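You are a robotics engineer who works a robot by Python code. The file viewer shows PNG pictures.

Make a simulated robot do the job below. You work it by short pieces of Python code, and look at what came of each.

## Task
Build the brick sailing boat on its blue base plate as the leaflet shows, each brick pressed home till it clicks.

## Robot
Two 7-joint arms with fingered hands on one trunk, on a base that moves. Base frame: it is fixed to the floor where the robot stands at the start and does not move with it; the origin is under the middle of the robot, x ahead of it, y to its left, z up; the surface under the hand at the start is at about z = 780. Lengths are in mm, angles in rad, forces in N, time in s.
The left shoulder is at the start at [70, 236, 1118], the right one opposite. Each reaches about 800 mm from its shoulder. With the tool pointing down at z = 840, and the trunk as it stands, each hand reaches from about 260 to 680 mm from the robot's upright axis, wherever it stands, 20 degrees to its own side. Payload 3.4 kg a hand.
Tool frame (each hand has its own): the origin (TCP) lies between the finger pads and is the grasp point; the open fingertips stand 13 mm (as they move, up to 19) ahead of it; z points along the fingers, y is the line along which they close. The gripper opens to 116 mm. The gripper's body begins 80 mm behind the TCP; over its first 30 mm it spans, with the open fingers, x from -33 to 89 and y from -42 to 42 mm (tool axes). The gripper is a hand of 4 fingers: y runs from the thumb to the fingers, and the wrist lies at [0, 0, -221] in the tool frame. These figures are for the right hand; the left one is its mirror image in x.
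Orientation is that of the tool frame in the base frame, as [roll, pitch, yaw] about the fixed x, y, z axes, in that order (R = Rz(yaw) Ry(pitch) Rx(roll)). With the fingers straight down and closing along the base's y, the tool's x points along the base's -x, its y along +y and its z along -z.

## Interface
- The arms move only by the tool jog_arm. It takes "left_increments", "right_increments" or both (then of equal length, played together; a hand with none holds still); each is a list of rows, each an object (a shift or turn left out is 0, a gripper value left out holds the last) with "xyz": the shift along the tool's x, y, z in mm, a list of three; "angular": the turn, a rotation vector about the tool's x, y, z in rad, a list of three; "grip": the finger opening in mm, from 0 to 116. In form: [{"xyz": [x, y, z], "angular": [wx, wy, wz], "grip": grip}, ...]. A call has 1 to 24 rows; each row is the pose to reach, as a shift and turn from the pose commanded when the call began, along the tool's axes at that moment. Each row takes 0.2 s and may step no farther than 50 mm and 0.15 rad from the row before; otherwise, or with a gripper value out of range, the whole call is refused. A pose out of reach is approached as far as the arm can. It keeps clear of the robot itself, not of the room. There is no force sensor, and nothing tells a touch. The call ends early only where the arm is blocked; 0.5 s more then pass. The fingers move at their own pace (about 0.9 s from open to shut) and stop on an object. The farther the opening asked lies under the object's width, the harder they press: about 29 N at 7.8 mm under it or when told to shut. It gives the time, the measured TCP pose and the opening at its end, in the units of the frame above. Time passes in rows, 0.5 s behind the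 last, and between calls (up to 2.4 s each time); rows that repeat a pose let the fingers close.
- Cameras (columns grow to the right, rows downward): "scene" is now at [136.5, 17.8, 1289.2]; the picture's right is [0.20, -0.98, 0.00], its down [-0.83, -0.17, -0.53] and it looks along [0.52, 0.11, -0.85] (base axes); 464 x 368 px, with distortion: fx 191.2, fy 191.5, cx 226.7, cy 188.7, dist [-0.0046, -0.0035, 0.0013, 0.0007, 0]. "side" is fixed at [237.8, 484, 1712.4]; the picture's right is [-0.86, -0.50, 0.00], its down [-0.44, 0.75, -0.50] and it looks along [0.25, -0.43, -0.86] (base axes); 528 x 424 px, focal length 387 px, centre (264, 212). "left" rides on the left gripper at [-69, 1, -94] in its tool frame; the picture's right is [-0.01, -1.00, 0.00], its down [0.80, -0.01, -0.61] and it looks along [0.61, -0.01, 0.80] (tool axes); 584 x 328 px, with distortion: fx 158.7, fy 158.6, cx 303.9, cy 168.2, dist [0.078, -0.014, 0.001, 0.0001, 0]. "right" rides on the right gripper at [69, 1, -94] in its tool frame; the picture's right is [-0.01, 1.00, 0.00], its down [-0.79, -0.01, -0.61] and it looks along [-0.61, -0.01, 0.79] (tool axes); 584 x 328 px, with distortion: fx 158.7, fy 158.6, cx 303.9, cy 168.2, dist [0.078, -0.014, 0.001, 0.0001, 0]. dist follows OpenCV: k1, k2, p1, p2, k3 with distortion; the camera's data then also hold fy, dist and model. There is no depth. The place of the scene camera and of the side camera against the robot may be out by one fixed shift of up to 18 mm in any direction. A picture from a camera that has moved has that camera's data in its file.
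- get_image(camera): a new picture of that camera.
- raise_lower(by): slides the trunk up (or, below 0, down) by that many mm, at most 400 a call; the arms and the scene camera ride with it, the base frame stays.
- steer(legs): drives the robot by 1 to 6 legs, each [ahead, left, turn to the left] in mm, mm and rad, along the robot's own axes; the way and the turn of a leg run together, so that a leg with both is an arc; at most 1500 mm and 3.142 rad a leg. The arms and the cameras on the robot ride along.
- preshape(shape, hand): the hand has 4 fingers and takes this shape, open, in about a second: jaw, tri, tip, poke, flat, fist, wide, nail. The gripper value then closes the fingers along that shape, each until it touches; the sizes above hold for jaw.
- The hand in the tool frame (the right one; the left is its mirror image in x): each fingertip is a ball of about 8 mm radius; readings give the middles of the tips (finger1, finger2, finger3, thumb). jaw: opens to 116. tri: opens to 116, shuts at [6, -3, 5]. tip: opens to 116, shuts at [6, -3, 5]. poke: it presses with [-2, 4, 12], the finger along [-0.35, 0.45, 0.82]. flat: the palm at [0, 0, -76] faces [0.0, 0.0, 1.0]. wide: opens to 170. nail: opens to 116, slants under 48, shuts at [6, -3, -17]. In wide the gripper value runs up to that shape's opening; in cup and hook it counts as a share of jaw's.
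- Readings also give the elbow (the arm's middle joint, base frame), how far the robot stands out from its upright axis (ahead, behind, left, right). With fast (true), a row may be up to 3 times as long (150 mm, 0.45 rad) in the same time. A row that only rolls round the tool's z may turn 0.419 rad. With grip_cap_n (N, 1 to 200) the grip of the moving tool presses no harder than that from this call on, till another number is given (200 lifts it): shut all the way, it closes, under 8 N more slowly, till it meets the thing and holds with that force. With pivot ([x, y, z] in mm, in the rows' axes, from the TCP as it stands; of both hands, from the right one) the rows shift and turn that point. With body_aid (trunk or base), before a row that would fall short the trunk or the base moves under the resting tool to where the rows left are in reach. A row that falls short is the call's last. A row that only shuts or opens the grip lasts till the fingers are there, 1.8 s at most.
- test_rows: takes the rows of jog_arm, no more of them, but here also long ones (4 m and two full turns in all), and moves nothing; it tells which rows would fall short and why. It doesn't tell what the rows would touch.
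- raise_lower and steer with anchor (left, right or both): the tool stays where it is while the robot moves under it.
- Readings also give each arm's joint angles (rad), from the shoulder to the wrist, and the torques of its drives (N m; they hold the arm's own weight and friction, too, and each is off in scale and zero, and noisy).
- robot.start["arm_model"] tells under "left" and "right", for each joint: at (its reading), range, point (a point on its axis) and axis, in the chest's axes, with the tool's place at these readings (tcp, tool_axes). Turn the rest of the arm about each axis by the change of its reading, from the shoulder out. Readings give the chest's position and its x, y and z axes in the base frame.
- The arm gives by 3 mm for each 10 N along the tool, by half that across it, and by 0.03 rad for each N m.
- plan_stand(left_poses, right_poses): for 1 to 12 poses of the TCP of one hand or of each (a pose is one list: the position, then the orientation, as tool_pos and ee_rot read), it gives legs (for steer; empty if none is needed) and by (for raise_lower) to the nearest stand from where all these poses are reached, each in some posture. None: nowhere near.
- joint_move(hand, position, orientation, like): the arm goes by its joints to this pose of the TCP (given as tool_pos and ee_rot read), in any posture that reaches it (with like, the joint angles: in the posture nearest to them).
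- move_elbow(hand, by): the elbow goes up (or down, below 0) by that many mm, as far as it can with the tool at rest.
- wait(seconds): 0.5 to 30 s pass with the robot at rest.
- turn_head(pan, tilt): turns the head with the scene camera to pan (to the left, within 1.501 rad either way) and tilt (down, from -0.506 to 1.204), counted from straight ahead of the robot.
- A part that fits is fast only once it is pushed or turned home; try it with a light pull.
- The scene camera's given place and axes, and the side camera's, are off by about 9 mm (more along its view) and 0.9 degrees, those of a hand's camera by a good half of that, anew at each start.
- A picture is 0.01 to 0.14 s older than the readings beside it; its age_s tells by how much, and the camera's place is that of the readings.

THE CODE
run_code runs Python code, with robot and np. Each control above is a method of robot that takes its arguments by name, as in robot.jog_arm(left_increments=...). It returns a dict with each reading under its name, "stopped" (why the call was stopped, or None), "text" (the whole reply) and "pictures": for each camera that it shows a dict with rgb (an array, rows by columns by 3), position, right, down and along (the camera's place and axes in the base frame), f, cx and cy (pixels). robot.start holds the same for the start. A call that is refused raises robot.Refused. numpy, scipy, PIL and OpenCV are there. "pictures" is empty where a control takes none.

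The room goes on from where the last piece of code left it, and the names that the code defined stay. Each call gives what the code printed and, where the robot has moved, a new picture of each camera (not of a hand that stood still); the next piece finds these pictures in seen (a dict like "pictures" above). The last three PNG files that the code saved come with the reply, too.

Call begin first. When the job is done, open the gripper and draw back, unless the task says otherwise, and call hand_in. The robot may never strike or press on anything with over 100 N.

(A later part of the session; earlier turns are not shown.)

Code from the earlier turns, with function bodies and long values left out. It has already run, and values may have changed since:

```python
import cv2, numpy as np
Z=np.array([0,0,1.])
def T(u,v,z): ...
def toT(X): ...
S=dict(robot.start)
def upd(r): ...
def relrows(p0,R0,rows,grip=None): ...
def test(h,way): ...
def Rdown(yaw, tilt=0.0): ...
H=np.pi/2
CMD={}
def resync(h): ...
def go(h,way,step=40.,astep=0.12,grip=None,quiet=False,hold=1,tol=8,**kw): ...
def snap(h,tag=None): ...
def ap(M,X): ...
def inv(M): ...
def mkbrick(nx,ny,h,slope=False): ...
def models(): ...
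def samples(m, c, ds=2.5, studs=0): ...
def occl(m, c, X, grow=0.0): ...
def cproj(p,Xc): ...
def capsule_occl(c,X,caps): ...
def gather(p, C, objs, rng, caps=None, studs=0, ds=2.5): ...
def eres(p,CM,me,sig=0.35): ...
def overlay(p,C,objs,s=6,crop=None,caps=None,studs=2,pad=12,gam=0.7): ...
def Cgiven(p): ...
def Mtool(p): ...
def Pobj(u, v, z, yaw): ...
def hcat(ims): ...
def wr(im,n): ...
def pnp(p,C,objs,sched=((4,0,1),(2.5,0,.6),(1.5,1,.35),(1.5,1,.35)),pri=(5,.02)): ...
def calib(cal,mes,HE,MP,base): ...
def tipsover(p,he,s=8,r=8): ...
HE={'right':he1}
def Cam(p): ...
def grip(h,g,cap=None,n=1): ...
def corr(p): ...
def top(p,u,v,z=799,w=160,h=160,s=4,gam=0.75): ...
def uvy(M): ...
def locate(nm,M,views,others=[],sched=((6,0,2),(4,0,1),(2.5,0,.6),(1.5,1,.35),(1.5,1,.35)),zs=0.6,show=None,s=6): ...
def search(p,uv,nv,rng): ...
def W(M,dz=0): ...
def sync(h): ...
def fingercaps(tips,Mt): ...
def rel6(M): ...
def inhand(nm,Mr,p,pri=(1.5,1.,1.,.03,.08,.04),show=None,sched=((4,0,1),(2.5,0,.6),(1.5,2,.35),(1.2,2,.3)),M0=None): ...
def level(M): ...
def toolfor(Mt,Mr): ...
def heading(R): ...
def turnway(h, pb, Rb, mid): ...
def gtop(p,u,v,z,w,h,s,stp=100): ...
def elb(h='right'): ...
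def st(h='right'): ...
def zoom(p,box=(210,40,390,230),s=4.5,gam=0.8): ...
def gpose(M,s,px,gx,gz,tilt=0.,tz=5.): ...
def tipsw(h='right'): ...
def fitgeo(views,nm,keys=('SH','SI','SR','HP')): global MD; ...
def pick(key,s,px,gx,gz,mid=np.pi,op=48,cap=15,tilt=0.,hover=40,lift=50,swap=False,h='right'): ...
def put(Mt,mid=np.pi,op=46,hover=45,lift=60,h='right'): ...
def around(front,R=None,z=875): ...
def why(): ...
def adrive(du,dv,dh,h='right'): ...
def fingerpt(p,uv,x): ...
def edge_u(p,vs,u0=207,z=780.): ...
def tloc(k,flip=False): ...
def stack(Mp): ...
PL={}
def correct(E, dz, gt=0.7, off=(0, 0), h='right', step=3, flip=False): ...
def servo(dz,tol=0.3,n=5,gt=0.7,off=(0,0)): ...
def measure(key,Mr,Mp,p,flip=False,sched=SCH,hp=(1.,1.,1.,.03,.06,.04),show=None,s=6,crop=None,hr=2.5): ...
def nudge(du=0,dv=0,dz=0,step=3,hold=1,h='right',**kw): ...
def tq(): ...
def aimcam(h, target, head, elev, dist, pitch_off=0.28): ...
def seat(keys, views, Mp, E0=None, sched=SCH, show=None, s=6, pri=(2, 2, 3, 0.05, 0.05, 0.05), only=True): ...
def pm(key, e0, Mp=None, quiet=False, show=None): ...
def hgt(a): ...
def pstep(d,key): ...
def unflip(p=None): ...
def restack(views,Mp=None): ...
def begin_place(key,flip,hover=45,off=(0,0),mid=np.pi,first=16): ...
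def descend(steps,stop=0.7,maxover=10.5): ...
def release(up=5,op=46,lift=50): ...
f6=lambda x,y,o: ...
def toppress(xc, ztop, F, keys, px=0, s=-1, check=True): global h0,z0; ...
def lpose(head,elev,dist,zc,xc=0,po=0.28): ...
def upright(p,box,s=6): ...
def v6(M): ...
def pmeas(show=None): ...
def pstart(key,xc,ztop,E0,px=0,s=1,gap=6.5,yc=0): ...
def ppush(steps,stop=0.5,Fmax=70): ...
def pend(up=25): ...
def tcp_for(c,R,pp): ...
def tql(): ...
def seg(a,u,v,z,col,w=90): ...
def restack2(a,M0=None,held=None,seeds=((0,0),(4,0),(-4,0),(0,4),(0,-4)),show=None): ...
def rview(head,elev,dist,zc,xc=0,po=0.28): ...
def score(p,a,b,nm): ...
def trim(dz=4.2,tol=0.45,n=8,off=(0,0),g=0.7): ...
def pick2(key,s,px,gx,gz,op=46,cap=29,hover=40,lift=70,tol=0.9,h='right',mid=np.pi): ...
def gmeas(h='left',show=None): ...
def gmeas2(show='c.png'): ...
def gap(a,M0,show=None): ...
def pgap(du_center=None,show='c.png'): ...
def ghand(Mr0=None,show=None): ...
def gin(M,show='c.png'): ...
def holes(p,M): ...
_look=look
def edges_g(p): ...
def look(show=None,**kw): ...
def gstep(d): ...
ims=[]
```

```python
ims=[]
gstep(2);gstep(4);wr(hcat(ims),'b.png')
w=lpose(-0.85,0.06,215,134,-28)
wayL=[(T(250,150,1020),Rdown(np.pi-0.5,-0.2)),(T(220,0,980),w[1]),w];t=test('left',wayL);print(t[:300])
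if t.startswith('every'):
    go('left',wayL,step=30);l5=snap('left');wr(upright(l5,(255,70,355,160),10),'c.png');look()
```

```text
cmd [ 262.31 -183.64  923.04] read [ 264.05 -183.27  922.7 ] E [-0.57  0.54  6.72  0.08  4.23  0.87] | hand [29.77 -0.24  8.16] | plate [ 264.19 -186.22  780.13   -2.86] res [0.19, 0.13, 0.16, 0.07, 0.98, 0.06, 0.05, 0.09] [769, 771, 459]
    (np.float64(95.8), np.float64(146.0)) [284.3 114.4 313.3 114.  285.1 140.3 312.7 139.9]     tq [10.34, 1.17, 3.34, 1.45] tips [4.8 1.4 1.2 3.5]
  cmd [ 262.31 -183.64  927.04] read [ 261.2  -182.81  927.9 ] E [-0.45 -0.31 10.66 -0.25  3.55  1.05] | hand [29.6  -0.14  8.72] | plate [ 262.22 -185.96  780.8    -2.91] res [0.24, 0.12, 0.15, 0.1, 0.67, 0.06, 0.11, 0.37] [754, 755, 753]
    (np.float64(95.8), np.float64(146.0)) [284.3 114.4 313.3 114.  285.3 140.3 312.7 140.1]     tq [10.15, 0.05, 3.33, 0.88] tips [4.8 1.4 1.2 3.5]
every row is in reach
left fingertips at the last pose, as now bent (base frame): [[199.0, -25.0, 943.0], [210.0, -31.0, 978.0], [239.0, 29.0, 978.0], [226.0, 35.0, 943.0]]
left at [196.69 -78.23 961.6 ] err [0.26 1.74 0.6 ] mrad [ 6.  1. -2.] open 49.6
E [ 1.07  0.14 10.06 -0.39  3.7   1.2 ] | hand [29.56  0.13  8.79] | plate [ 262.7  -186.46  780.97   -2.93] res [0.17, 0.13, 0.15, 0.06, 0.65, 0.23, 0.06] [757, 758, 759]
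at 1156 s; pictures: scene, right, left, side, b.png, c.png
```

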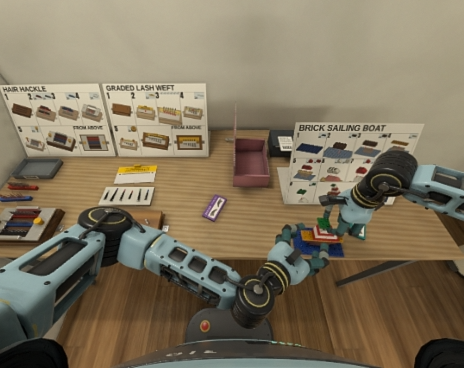

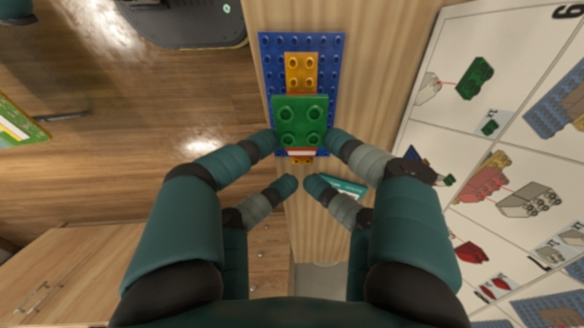

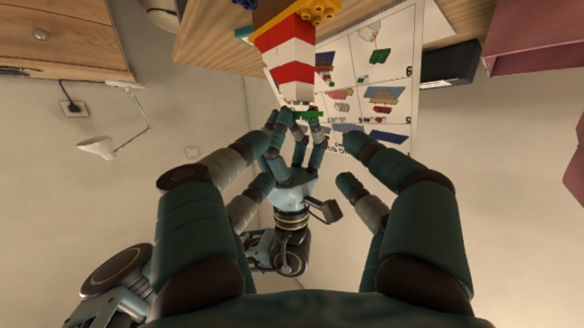

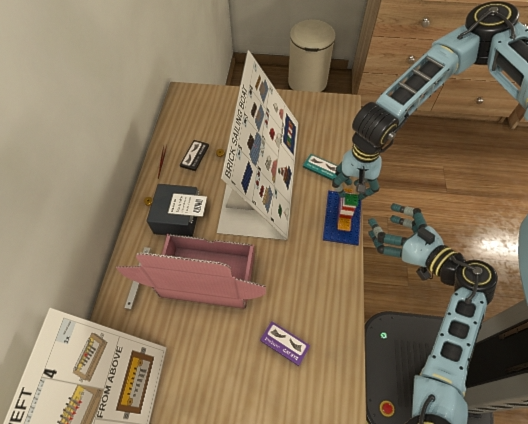

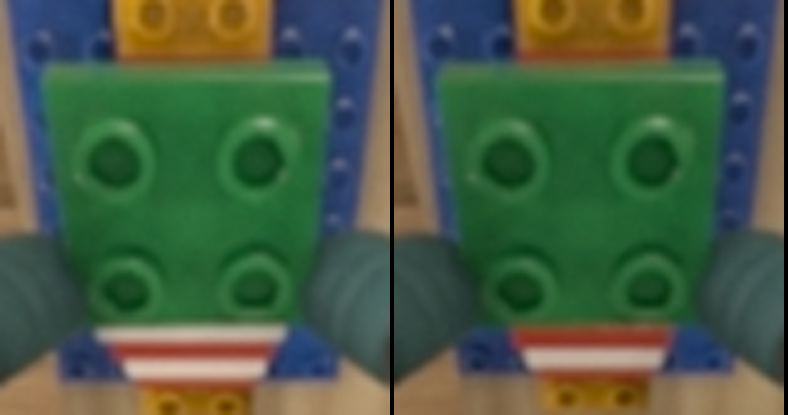

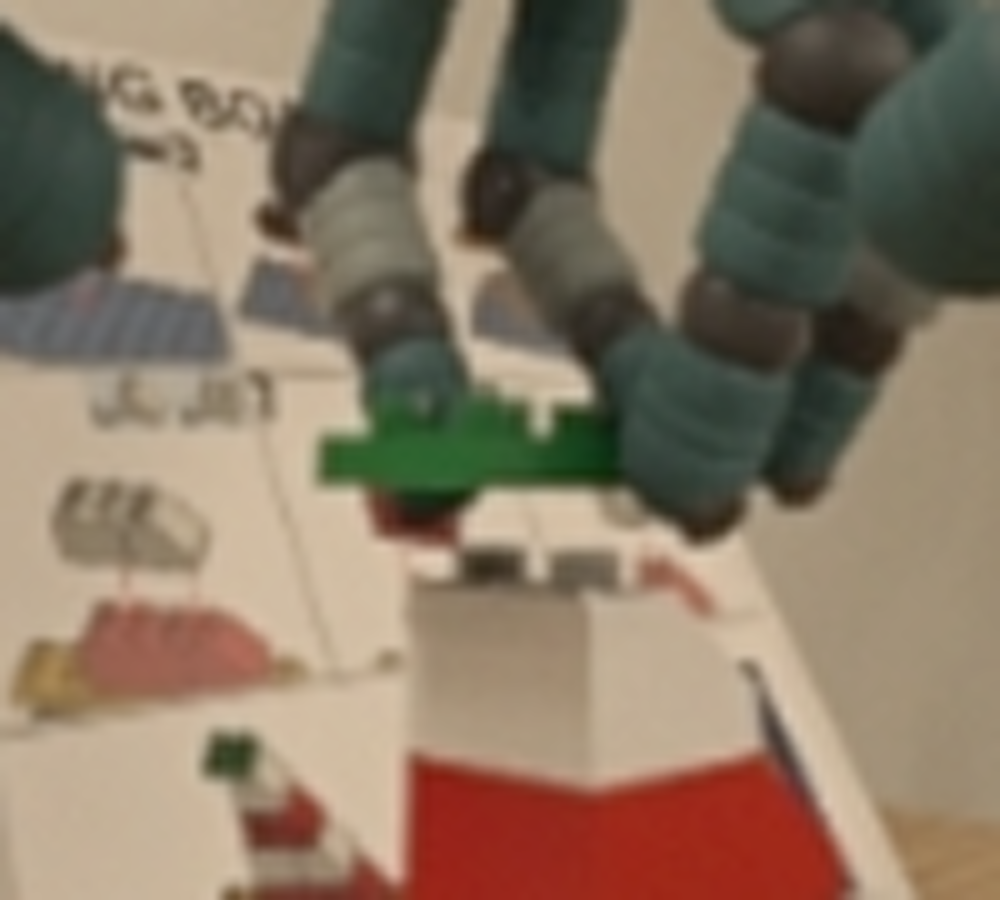

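```python
grip('left',0,cap=20);upd(robot.wait(seconds=0.5))
tp=np.array(S['left_fingertips']);pp=tp[tp[:,0]<0].mean(0);print(tp,pp)
yawp=np.radians(uvy(PL['Mp'])[3])
Rq=Rdown(H+yawp,-1.42)
def lpair(x,z,y=0): return (tcp_for(ap(PL['Mp'],[x,y,z]),Rq,pp),Rq)
way=[(T(200,-20,965),None),lpair(-160,165),lpair(-115,160)]
t=test('left',way+[lpair(-25,158),lpair(-25,142)]);print(t[:300])
if t.startswith('every'):
    go('left',way,step=20,astep=0.08);l6=snap('left');look(show='c.png');st('left')
```

```text
grip 0.0 [[-19.0, 4.1, 4.5], [19.3, 4.9, 5.3], [18.9, -5.4, 5.4], [-18.1, -5.4, 3.7]]
[[-19.    4.1   4.5]
 [ 19.3   4.9   5.3]
 [ 18.9  -5.4   5.4]
 [-18.1  -5.4   3.7]] [-18.55  -0.65   4.1 ]
every row is in reach
left fingertips at the last pose, as now bent (base frame): [[304.0, -48.0, 922.0], [305.0, -54.0, 959.0], [314.0, -51.0, 959.0], [313.0, -44.0, 922.0]]
left at [268.26 -71.92 959.4 ] err [ 0.27 -1.6  -0.04] mrad [ 2. -3. -1.] open 0.0
E [ 0.76  0.66 10.26 -0.29  4.31 -0.69] | hand [30.    0.25  8.6 ] | plate [ 262.65 -186.49  780.97   -2.91] res [0.14, 0.13, 0.12, 0.1, 0.66, 0.29, 0.08] [793, 792, 795]
tcp [268.26 -71.92 959.4 ] elbow [ 137.57  412.02 1053.5 ] q [0.778, 0.349, -1.395, 1.539, -0.805, 0.454, -0.005] chest z 1240.4
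at 1163 s; pictures: scene, left, side, c.png
```

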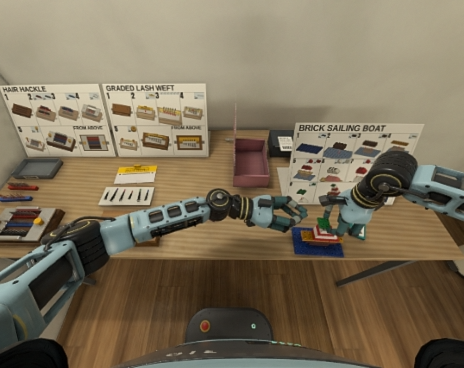

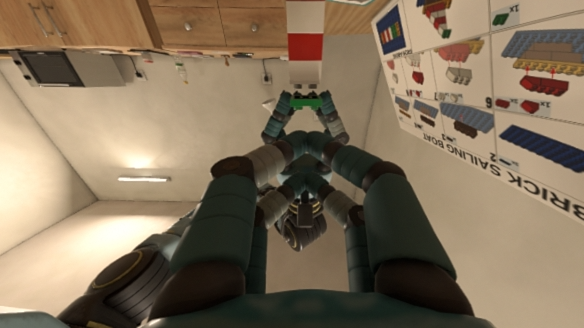

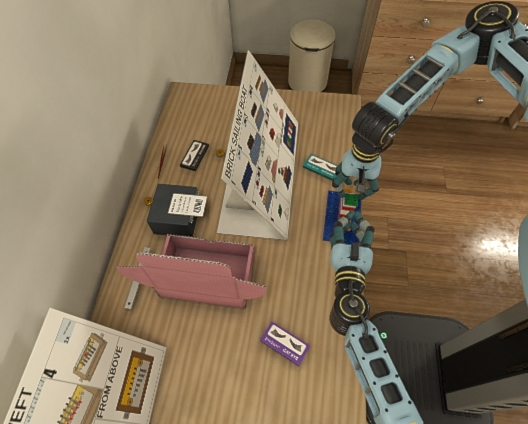

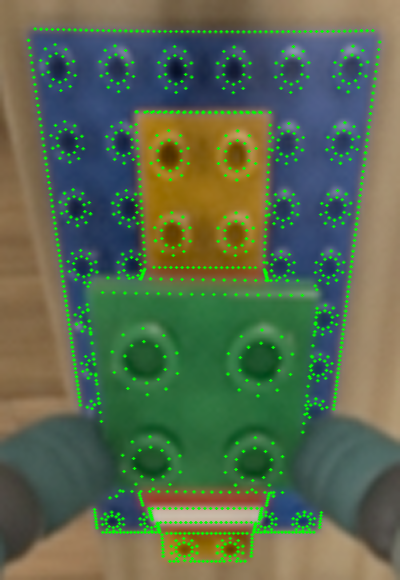

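```python
wr(upright(l6,(255,40,360,170),8),'b.png');wr(zoom(PL['pic'],(200,0,400,200),4),'c.png')
def lfit(p,show=None,Mp=None):
    # plate-frame pose of the left lower tip pair, from the stack seen by the left camera
    restack_save=PL['Mp'].copy()
    C,me=pnp(p,Cam(p),[(n,M,1) for n,M in stack(PL['Mp'])],sched=((4,0,1.5),(3,0,1),(2,0,.6),(1.5,0,.4)),pri=(2.5,.004))
    Tl=inv(PL['Mp'])@C@inv(HE['left']);tp=p['tips'];q=ap(Tl,tp[tp[:,0]<0]);print('left tips in plate frame',q.ravel().round(1))
    if show: wr(overlay(p,C,[(n,M,1) for n,M in stack(PL['Mp'])]+[('p2',PL['Mp']@tloc('gr')@PL['E'],1)],6,(240,0,370,150),caps=fingercaps(p['tips'],Mtool(p)))[::-1,::-1].copy(),show)
    return q.mean(0)
print(lfit(l6,'d.png'))
```

```text
left tips in plate frame [-111.7   -3.3  160.4 -112.4    6.2  161.5]
[-112.06    1.41  160.94]
at 1163 s; pictures: b.png, c.png, d.png
```

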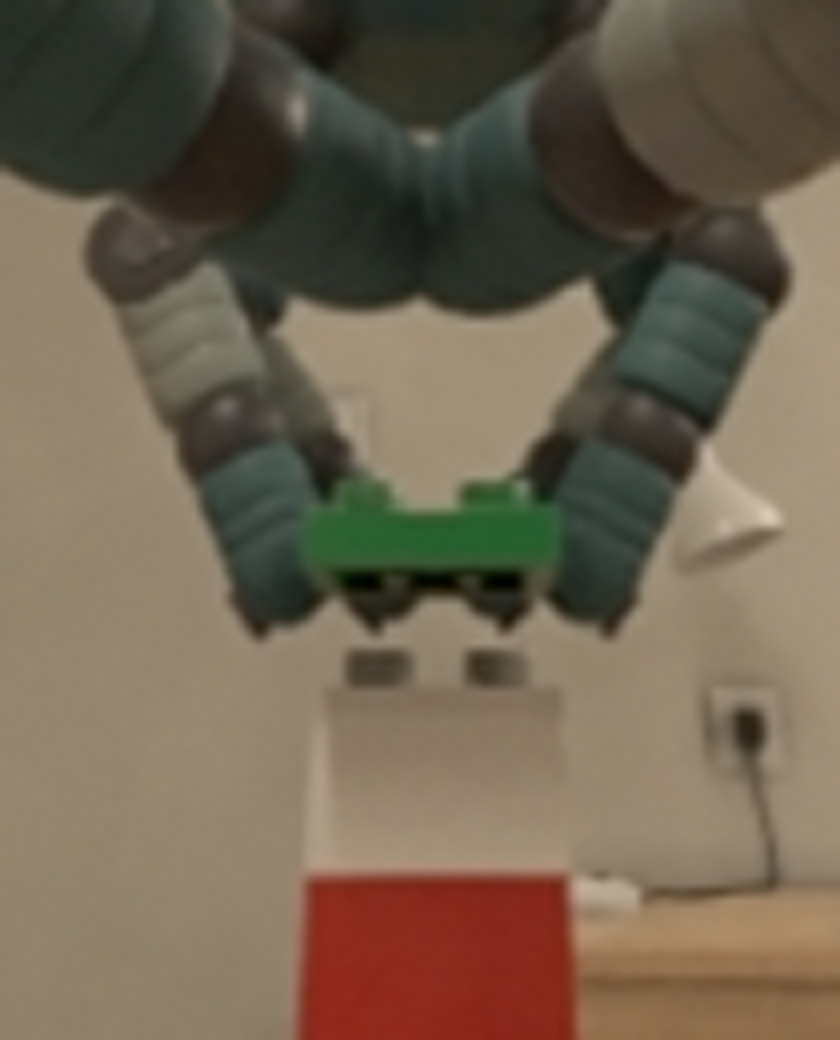

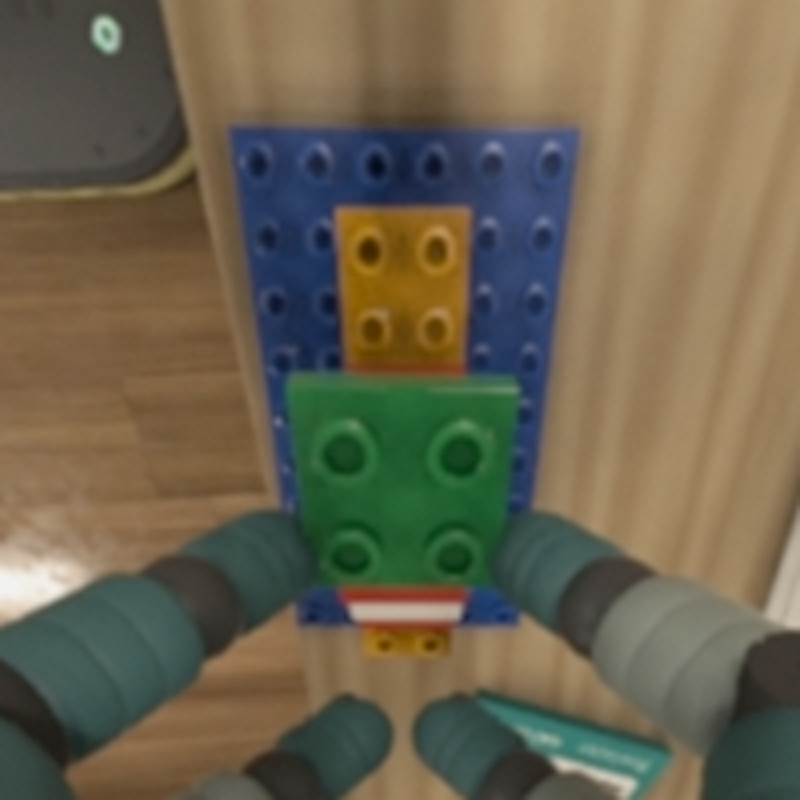

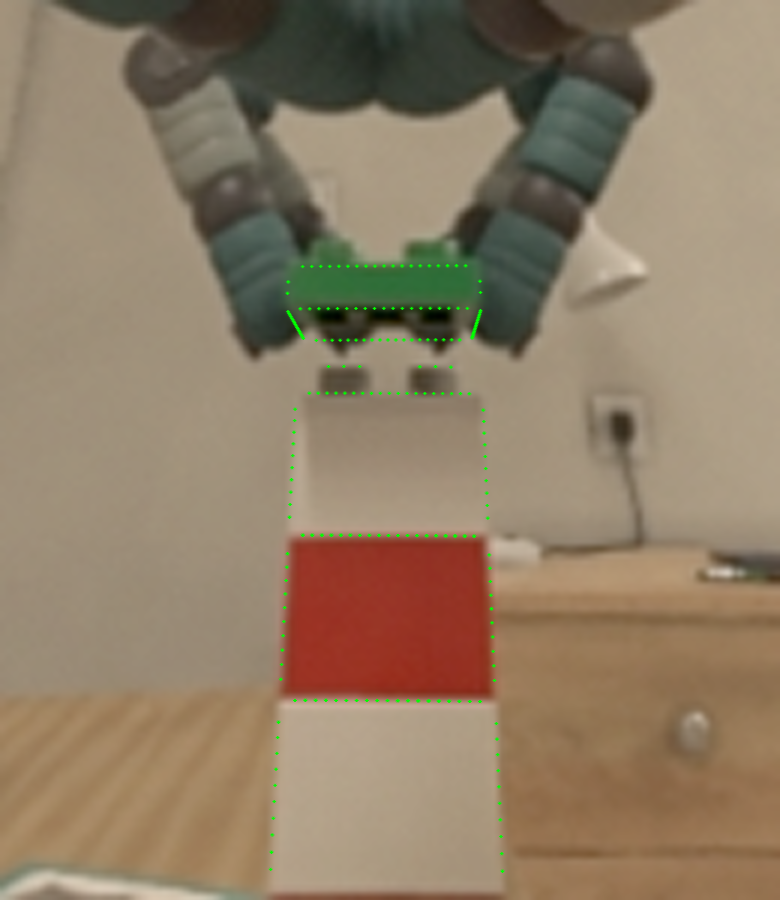

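```python
def look(show=None,**kw):
    if PL['key']=='gr': kw.setdefault('hp',(.3,.5,.4,.01,.01,.02));kw.setdefault('hr',1.2)
    return _look(show=show,**kw)
PL['Mr0']=PL['Mr'].copy()
def gtrim(dz,tol=0.45,n=8,off=(0.4,0)):
    for i in range(n):
        e=rel6(PL['E'])
        if i and np.hypot(e[0]-off[0],e[1]-off[1])<tol and abs(e[2]-dz)<0.9: return True
        o=np.array(off)+0.3*(e[:2]-np.array(off))*(np.hypot(*(e[:2]-np.array(off)))<1.2)
        correct(PL['E'],dz,0.0,o);look()
    return False
gtrim(6.5,tol=0.7,n=3);ok=gtrim(4.6);print(ok)
if ok:
    ims=[];gstep(-1.2);e=gstep(-1.0)
l7=snap('left');print(lfit(l7,'d.png'))
print(test('left',[lpair(-60,156),lpair(-26,154),lpair(-26,142)])[:200])
```

```text
E [-1.05  0.28  7.15 -0.46  4.18 -0.35] | hand [30.08  0.23  8.46] | plate [ 263.22 -186.    781.71   -2.77] res [0.17, 0.15, 0.2, 0.81, 0.89, 0.03, 0.09, 0.08] [737, 743, 743]
E [-0.4   0.08  5.32 -0.54  3.76 -0.01] | hand [30.07  0.21  8.47] | plate [ 263.44 -184.97  780.73   -2.93] res [0.15, 0.14, 0.19, 0.31, 0.87, 0.07, 0.1, 0.08] [752, 422, 753]
E [ 1.3   0.2   6.3  -0.67  3.82  1.96] | hand [29.69  0.34  8.67] | plate [ 262.48 -186.16  780.51   -2.93] res [0.26, 0.14, 0.17, 0.22, 0.72, 0.37, 0.14, 0.13, 0.39] [780, 778, 784]
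E [ 1.28 -0.61  5.04 -0.61  3.96  0.27] | hand [29.64  0.31  8.97] | plate [ 262.22 -185.31  780.6    -2.81] res [0.21, 0.18, 0.2, 0.1, 0.71, 0.1, 0.12, 0.15] [751, 446, 745]
E [ 0.69 -0.58  4.52 -0.64  3.54 -0.22] | hand [29.61  0.33  8.68] | plate [ 262.3  -184.68  780.56   -2.81] res [0.2, 0.14, 0.14, 0.22, 0.69, 0.06, 0.13, 0.07] [746, 754, 738]
E [ 0.33  0.39  5.   -0.72  3.64 -0.32] | hand [29.65  0.27  8.53] | plate [ 263.15 -185.13  781.34   -2.83] res [0.22, 0.16, 0.2, 0.17, 0.75, 0.05, 0.1, 0.08] [764, 765, 760]
True
  cmd [ 261.67 -183.88  920.54] read [ 261.6  -182.65  919.4 ] E [ 0.3   0.36  3.56 -0.62  3.66 -0.32] | hand [29.66  0.24  8.38] | plate [ 262.74 -184.89  779.69   -2.81] res [0.22, 0.14, 0.17, 0.2, 0.64, 0.06, 0.1, 0.09] [756, 756, 756]
    (np.float64(95.6), np.float64(146.1)) [285.2 114.3 314.4 113.9 286.9 140.4 313.7 139.7]     tq [9.19, 0.45, 3.06, 1.0] tips [4.  0.7 0.7 3.9]
  cmd [ 261.67 -183.88  919.54] read [ 262.21 -182.48  918.9 ] E [ 0.14 -0.06  3.48 -0.57  3.41  0.28] | hand [29.63  0.2   8.19] | plate [ 263.54 -184.89  779.44   -3.16] res [0.19, 0.15, 0.14, 0.11, 0.77, 0.03, 0.05, 0.06] [774, 776, 772]
    (np.float64(95.8), np.float64(146.3)) [285.1 115.2 314.2 114.5 286.6 141.  313.6 140.3]     tq [9.0, 0.41, 3.52, 1.01] tips [4.  0.7 0.7 3.9]
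left tips in plate frame [-111.4   -4.1  160.8 -112.     5.4  161.9]
[-111.7     0.64  161.33]
every row is in reach
left fingertips at the last pose, as now bent (base frame): [[303.0, -42.0, 921.0], [304.0, -49.0, 959.0], [313.0, -45.0, 959.0], [312.0, -39.0, 921.0]]
at 1169 s; pictures: scene, right, side, d.png
```

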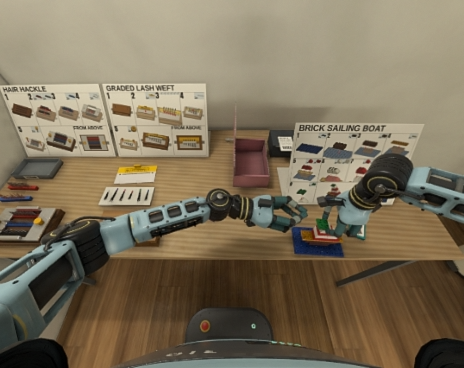

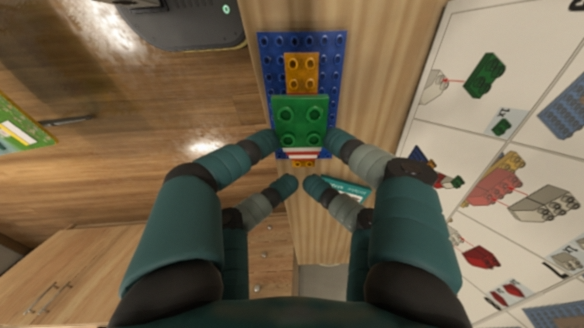

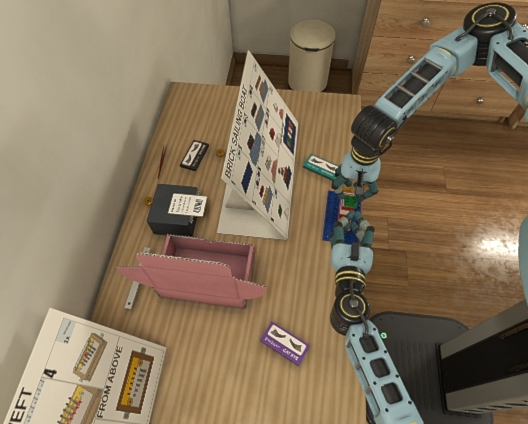

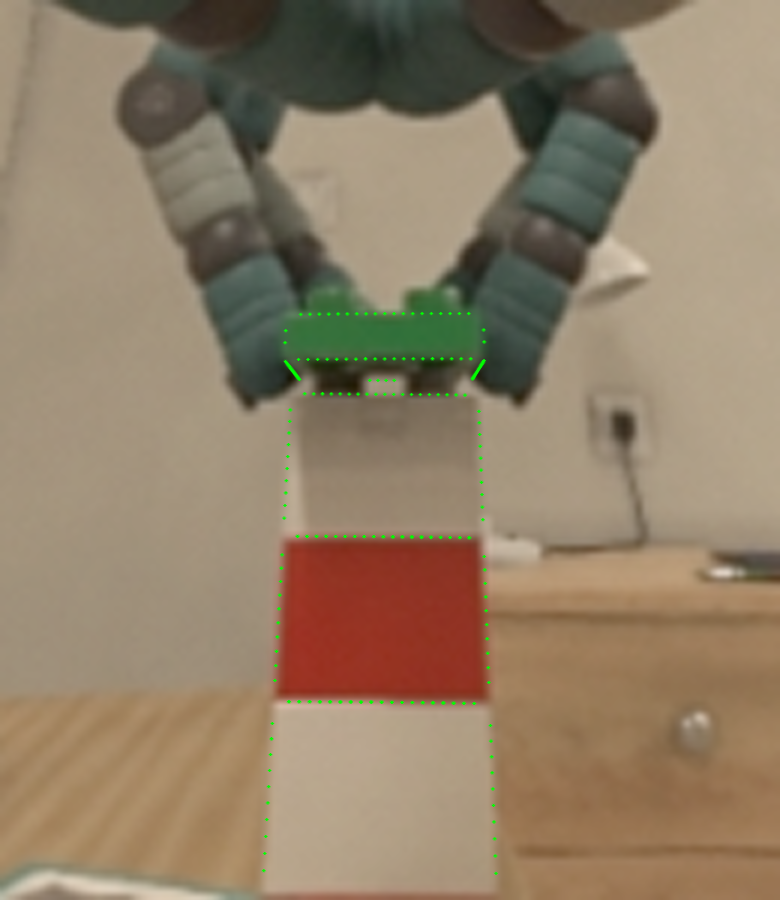

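```python
gstep(-0.8)
def lmove(dx=0,dy=0,dz=0,step=6):
    go('left',[(CMD['left'][0]+PL['Mp'][:3,:3]@np.array([dx,dy,dz]),None)],step=step,quiet=True,tol=15)
lmove(45,-0.6,-5,step=8)
l8=snap('left');q=lfit(l8,'d.png');print(q);tq()
r8=snap('right');wr(zoom(r8,(220,0,380,190),4),'b.png');print(holes(r8,PL['Mr']).ravel().round(1))
```

```text
cmd [ 261.67 -183.88  918.74] read [ 262.67 -183.44  920.  ] E [ 0.55 -0.11  2.91 -0.62  4.03  0.46] | hand [29.67  0.22  8.19] | plate [ 263.94 -185.43  781.13   -3.27] res [0.24, 0.11, 0.14, 0.11, 0.84, 0.03, 0.03, 0.04] [770, 766, 457]
    (np.float64(95.6), np.float64(146.0)) [284.8 115.8 314.4 115.5 286.7 141.  313.7 140.8]     tq [8.95, 1.26, 2.72, 0.83] tips [4.  0.7 0.7 3.9]
left tips in plate frame [-68.5  -3.6 155.3 -69.2   5.9 156.3]
[-68.86   1.12 155.8 ]
     tq [9.28, 0.37, 3.2, 0.94] tips [4.  0.7 0.7 3.9]
[287.1 117.3 314.1 121.7 286.  140.8 313.4 140.9]
at 1171 s; pictures: scene, left, side, d.png, b.png
```

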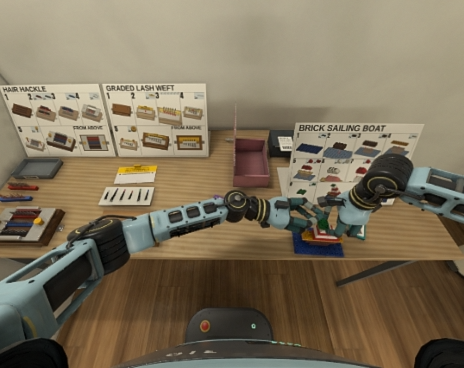

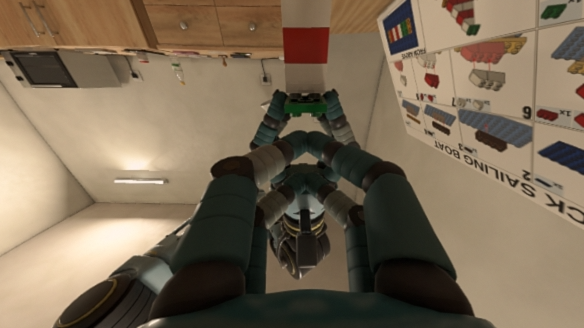

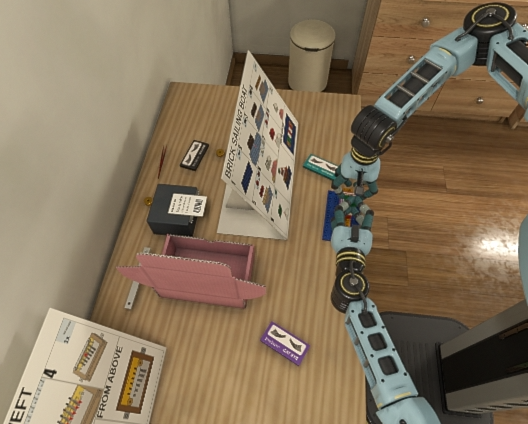

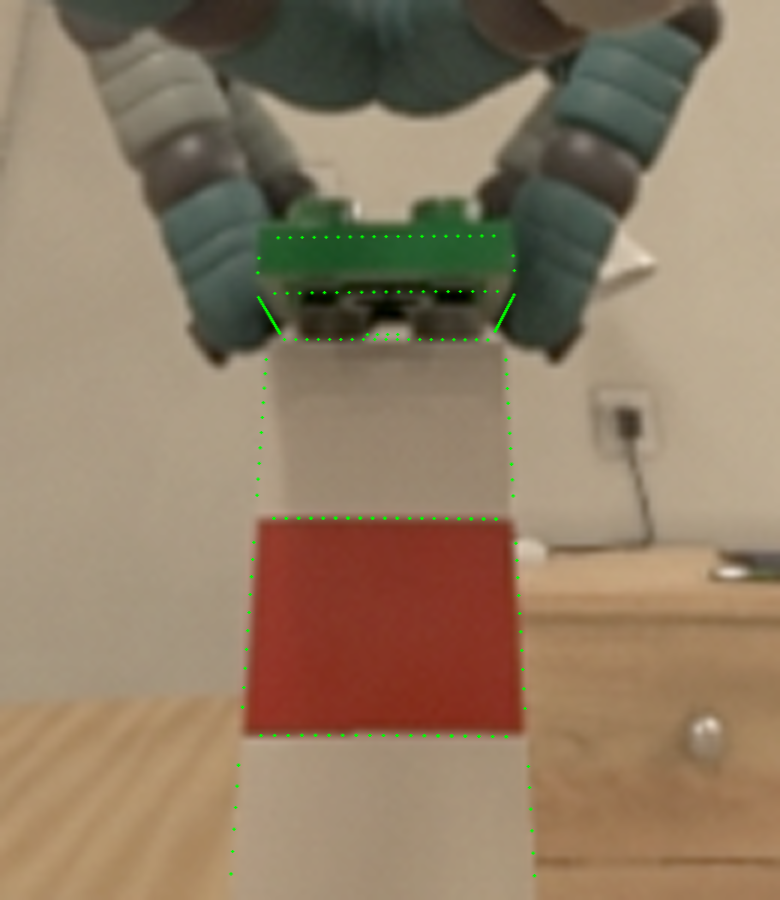

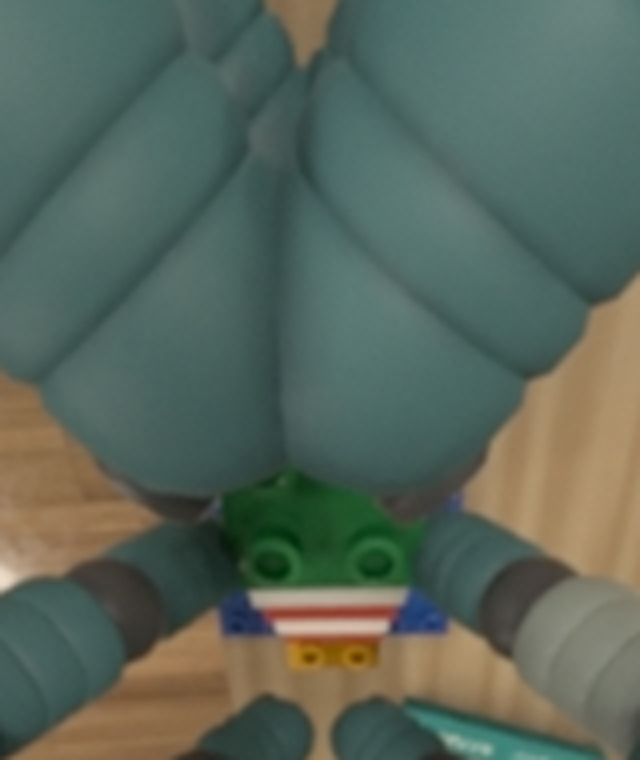

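```python
lmove(25,-1.0,0,step=6);l9=snap('left');q=lfit(l9);print(q);tq()
lmove(-28-q[0],-q[1],155-q[2],step=4);l9=snap('left');q=lfit(l9,'d.png');print(q);tq();print(S['left_joint torques'])
r8=snap('right');wr(zoom(r8,(220,40,380,210),4),'b.png')
```

```text
left tips in plate frame [-42.5  -5.5 155.5 -43.2   4.  156.6]
[-42.81  -0.79 156.02]
     tq [9.56, 0.37, 3.2, 1.14] tips [4.  0.7 0.7 4.6]
left tips in plate frame [-29.5  -5.3 153.9 -30.2   4.2 155. ]
[-29.81  -0.52 154.46]
     tq [9.53, 0.31, 2.92, 1.14] tips [4.  0.7 0.7 4.6]
[11.42, -3.91, 4.92, 4.28, 0.36, 0.05, -0.02]
at 1174 s; pictures: scene, left, side, d.png, b.png
```

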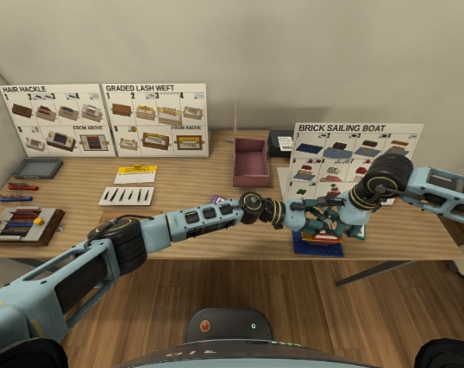

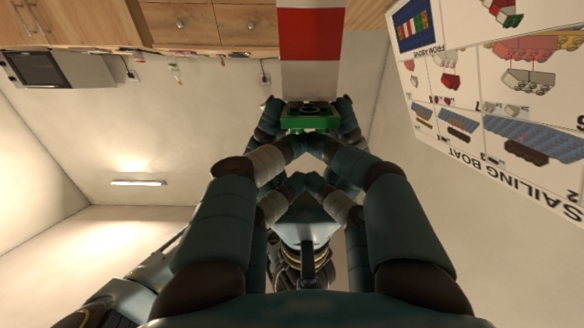

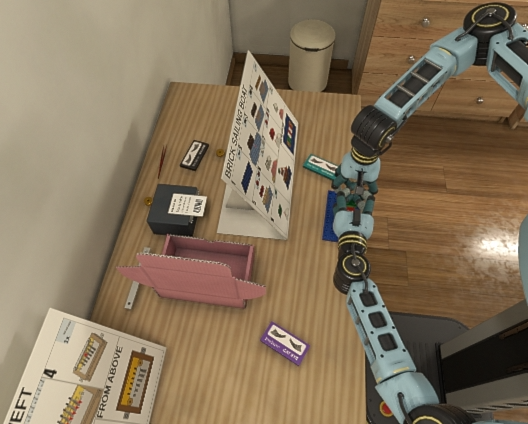

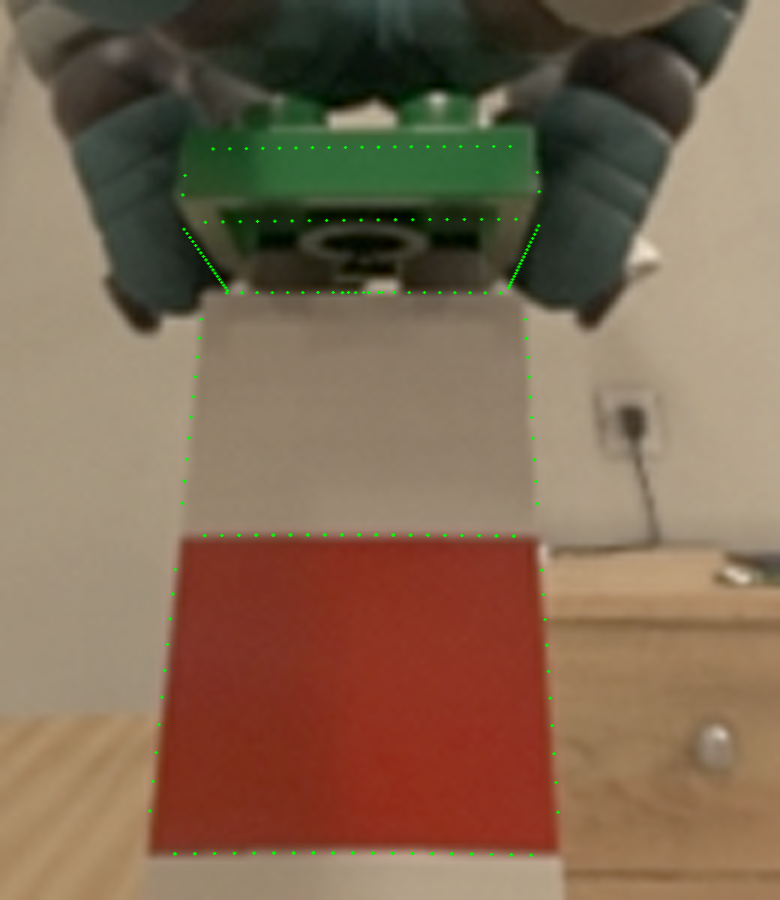

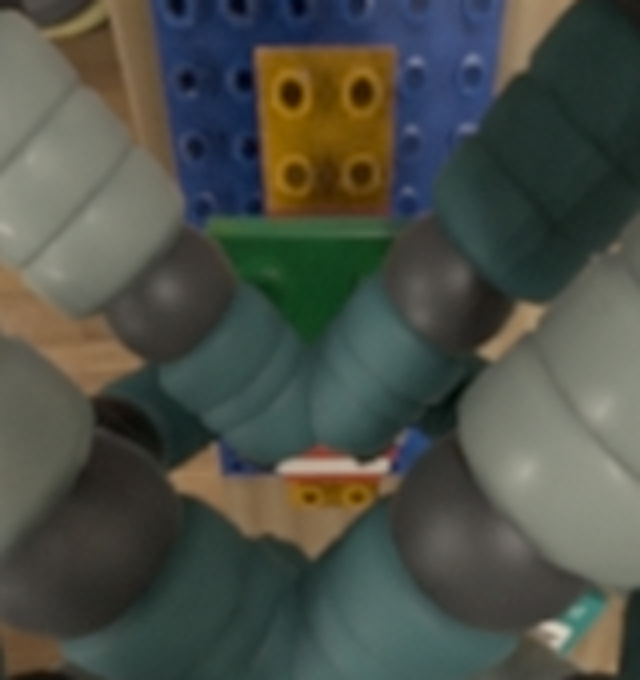

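```python
def gleft(p):
    C,me=pnp(p,Cam(p),[(n,M,1) for n,M in stack(PL['Mp'])],sched=((4,0,1.5),(3,0,1),(2,0,.6),(1.5,0,.4)),pri=(2.5,.004))
    Tl=inv(PL['Mp'])@C@inv(HE['left']);tp=p['tips'];q=ap(Tl,tp[tp[:,0]<0]).mean(0)
    from scipy.ndimage import map_coordinates
    zs=np.arange(122,146,0.1);ys=np.linspace(-2.5,2.5,7);prof=0
    for y in ys:
        uv=cproj(p,ap(inv(C)@PL['Mp'],np.c_[np.full_like(zs,-47.9),np.full_like(zs,y),zs]))
        prof=prof+np.stack([map_coordinates(p['rgb'][...,k].astype(float),[uv[:,1],uv[:,0]],order=1) for k in range(3)],1)/len(ys)
    gx=prof[:,1]-prof[:,0];m=gx>0.5*gx.max();i=np.where(m)[0]
    print('tips',q.round(1),'green left face z',round(zs[i[0]]-128,1),round(zs[i[-1]]-128,1),'| tqL',S['left_joint torques'][:4],'| tqR',S['right_joint torques'][:4]);return q
ims=[]
def lstep(dz,dx=0,dy=0,rz=0):
    dl=PL['Mp'][:3,:3]@np.array([dx,dy,dz]);n=max(2,int(np.ceil(max(np.abs(dl).max(),abs(rz))/1.0)))
    kw={}
    for h,d in (('left',dl),('right',rz*Z)):
        if np.linalg.norm(d)>0:
            p0,R0=CMD[h];rows=[(p0+d*(i+1)/n,R0) for i in range(n)];rows.append(rows[-1])
            kw[h+'_increments']=relrows(p0,R0,rows);CMD[h]=rows[-1]
    if kw: upd(robot.jog_arm(**kw))
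    p=snap('left');q=gleft(p);ims.append(upright(p,(268,80,350,150),6));return q
lstep(0);lstep(-3,dx=2.5,dy=0.3);lstep(-2);lstep(-1.5);wr(hcat(ims),'b.png')
```

```text
tips [-29.8  -0.6 154.5] green left face z 6.0 11.3 | tqL [11.42, -3.91, 4.92, 4.28] | tqR [9.53, 0.31, 2.92, 1.14]
tips [-24.3  -2.8 151.7] green left face z 5.2 11.6 | tqL [10.56, -4.08, 4.76, 4.41] | tqR [9.44, 0.71, 3.07, 1.28]
tips [-25.7   0.6 150.2] green left face z 5.4 11.3 | tqL [11.45, -2.98, 4.47, 4.18] | tqR [9.73, 1.03, 3.41, 1.34]
tips [-26.3   0.8 149.6] green left face z 4.2 10.2 | tqL [9.83, -2.81, 4.23, 3.62] | tqR [9.39, 0.44, 3.29, 1.27]
at 1177 s; pictures: scene, left, side, b.png
```

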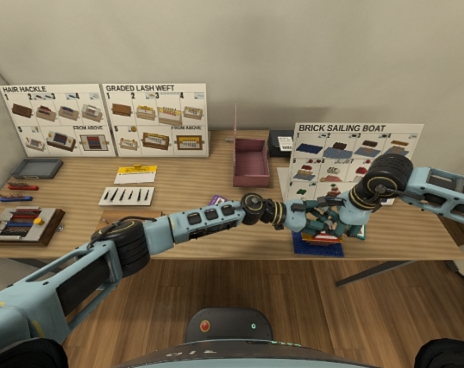

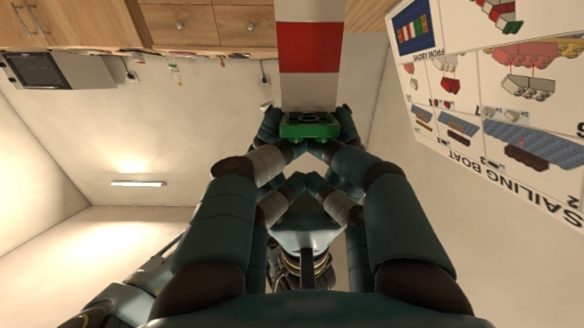

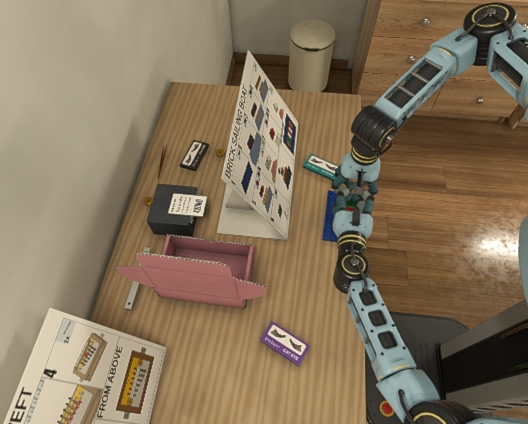

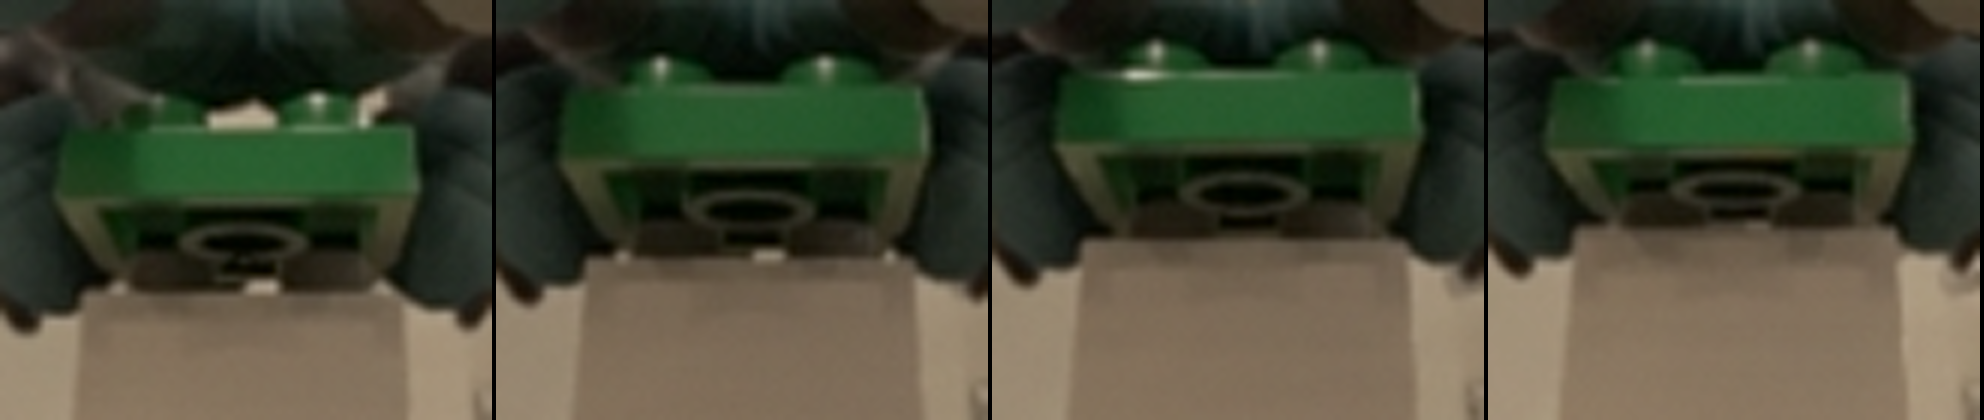

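```python
ims=[]
lstep(-1.5);lstep(-1.5,rz=-0.6);lstep(-1.5,rz=-0.6);wr(hcat(ims),'b.png')
r8=snap('right');wr(zoom(r8,(220,40,380,210),4),'c.png')
```

```text
tips [-26.   -0.1 148.5] green left face z 3.1 9.0 | tqL [9.6, -2.44, 3.58, 3.31] | tqR [9.73, 0.59, 3.46, 1.53]
tips [-26.1   0.1 147.1] green left face z 1.0 7.2 | tqL [9.49, -1.47, 2.97, 2.89] | tqR [9.42, 1.18, 3.21, 2.37]
tips [-26.    0.3 145.8] green left face z -0.5 5.7 | tqL [9.12, -1.42, 3.05, 2.42] | tqR [9.67, 0.88, 3.4, 1.89]
at 1181 s; pictures: scene, left, side, b.png, c.png
```

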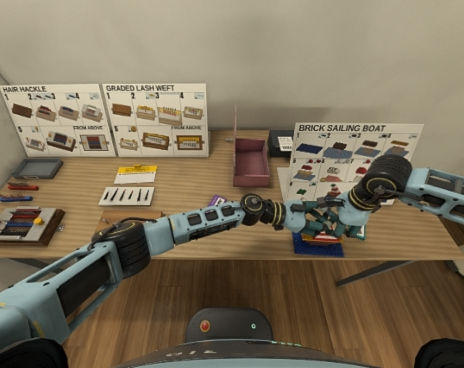

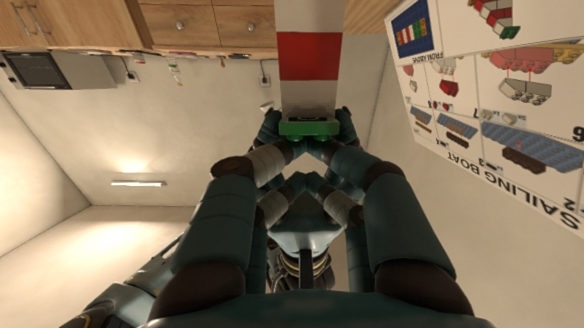

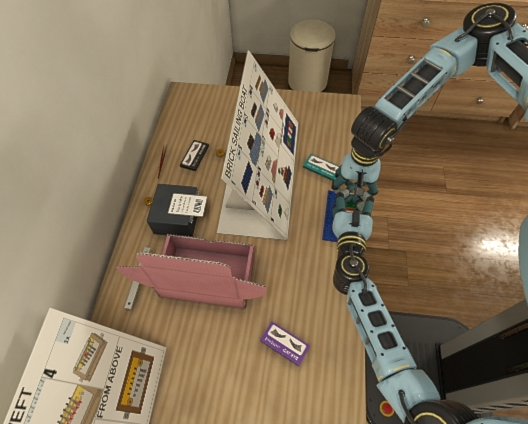

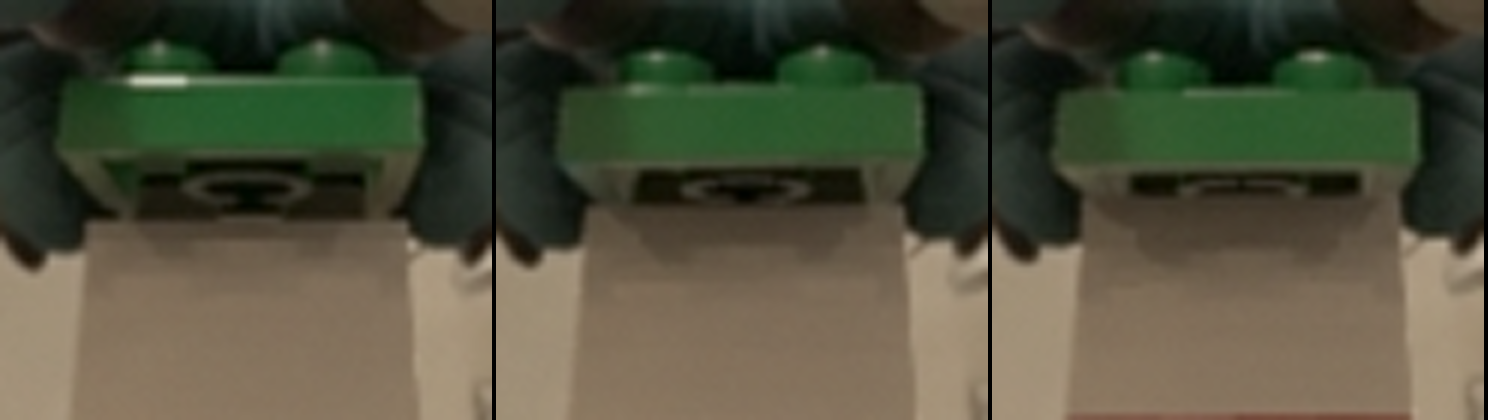

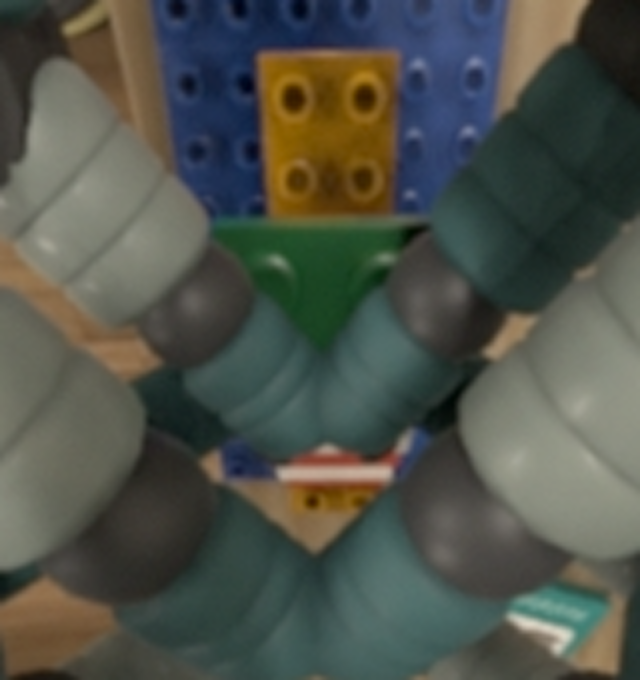

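```python
ims=[]
lstep(-1.5,rz=-1.2);lstep(-1.2,rz=-0.8)
nudge(dz=1.0,step=1);print()
grip('right',44);lstep(0);wr(hcat(ims),'b.png');print(S['right_fingertips'])
```

```text
tips [-26.2   0.1 145.4] green left face z 0.1 6.1 | tqL [8.49, -0.39, 2.32, 1.57] | tqR [9.02, 0.2, 3.27, 2.24]
tips [-25.9   0.2 145.1] green left face z 0.2 6.2 | tqL [7.51, 0.63, 0.26, 0.24] | tqR [9.67, 0.48, 3.16, 2.54]
  cmd [ 261.67 -183.88  916.54] read [ 262.32 -182.74  916.7 ] 
grip 42.7 [[19.5, 29.7, 4.7], [-18.8, 30.2, 5.2], [-18.7, -30.8, 3.8], [18.2, -30.0, 5.0]]
tips [-25.8   0.3 145.2] green left face z 0.1 6.1 | tqL [7.64, 0.19, 0.88, 0.49] | tqR [9.26, 0.26, 3.65, 1.02]
[[19.5, 29.7, 4.7], [-18.8, 30.2, 5.2], [-18.7, -30.8, 3.8], [18.2, -30.0, 5.0]]
at 1186 s; pictures: scene, right, side, b.png
```

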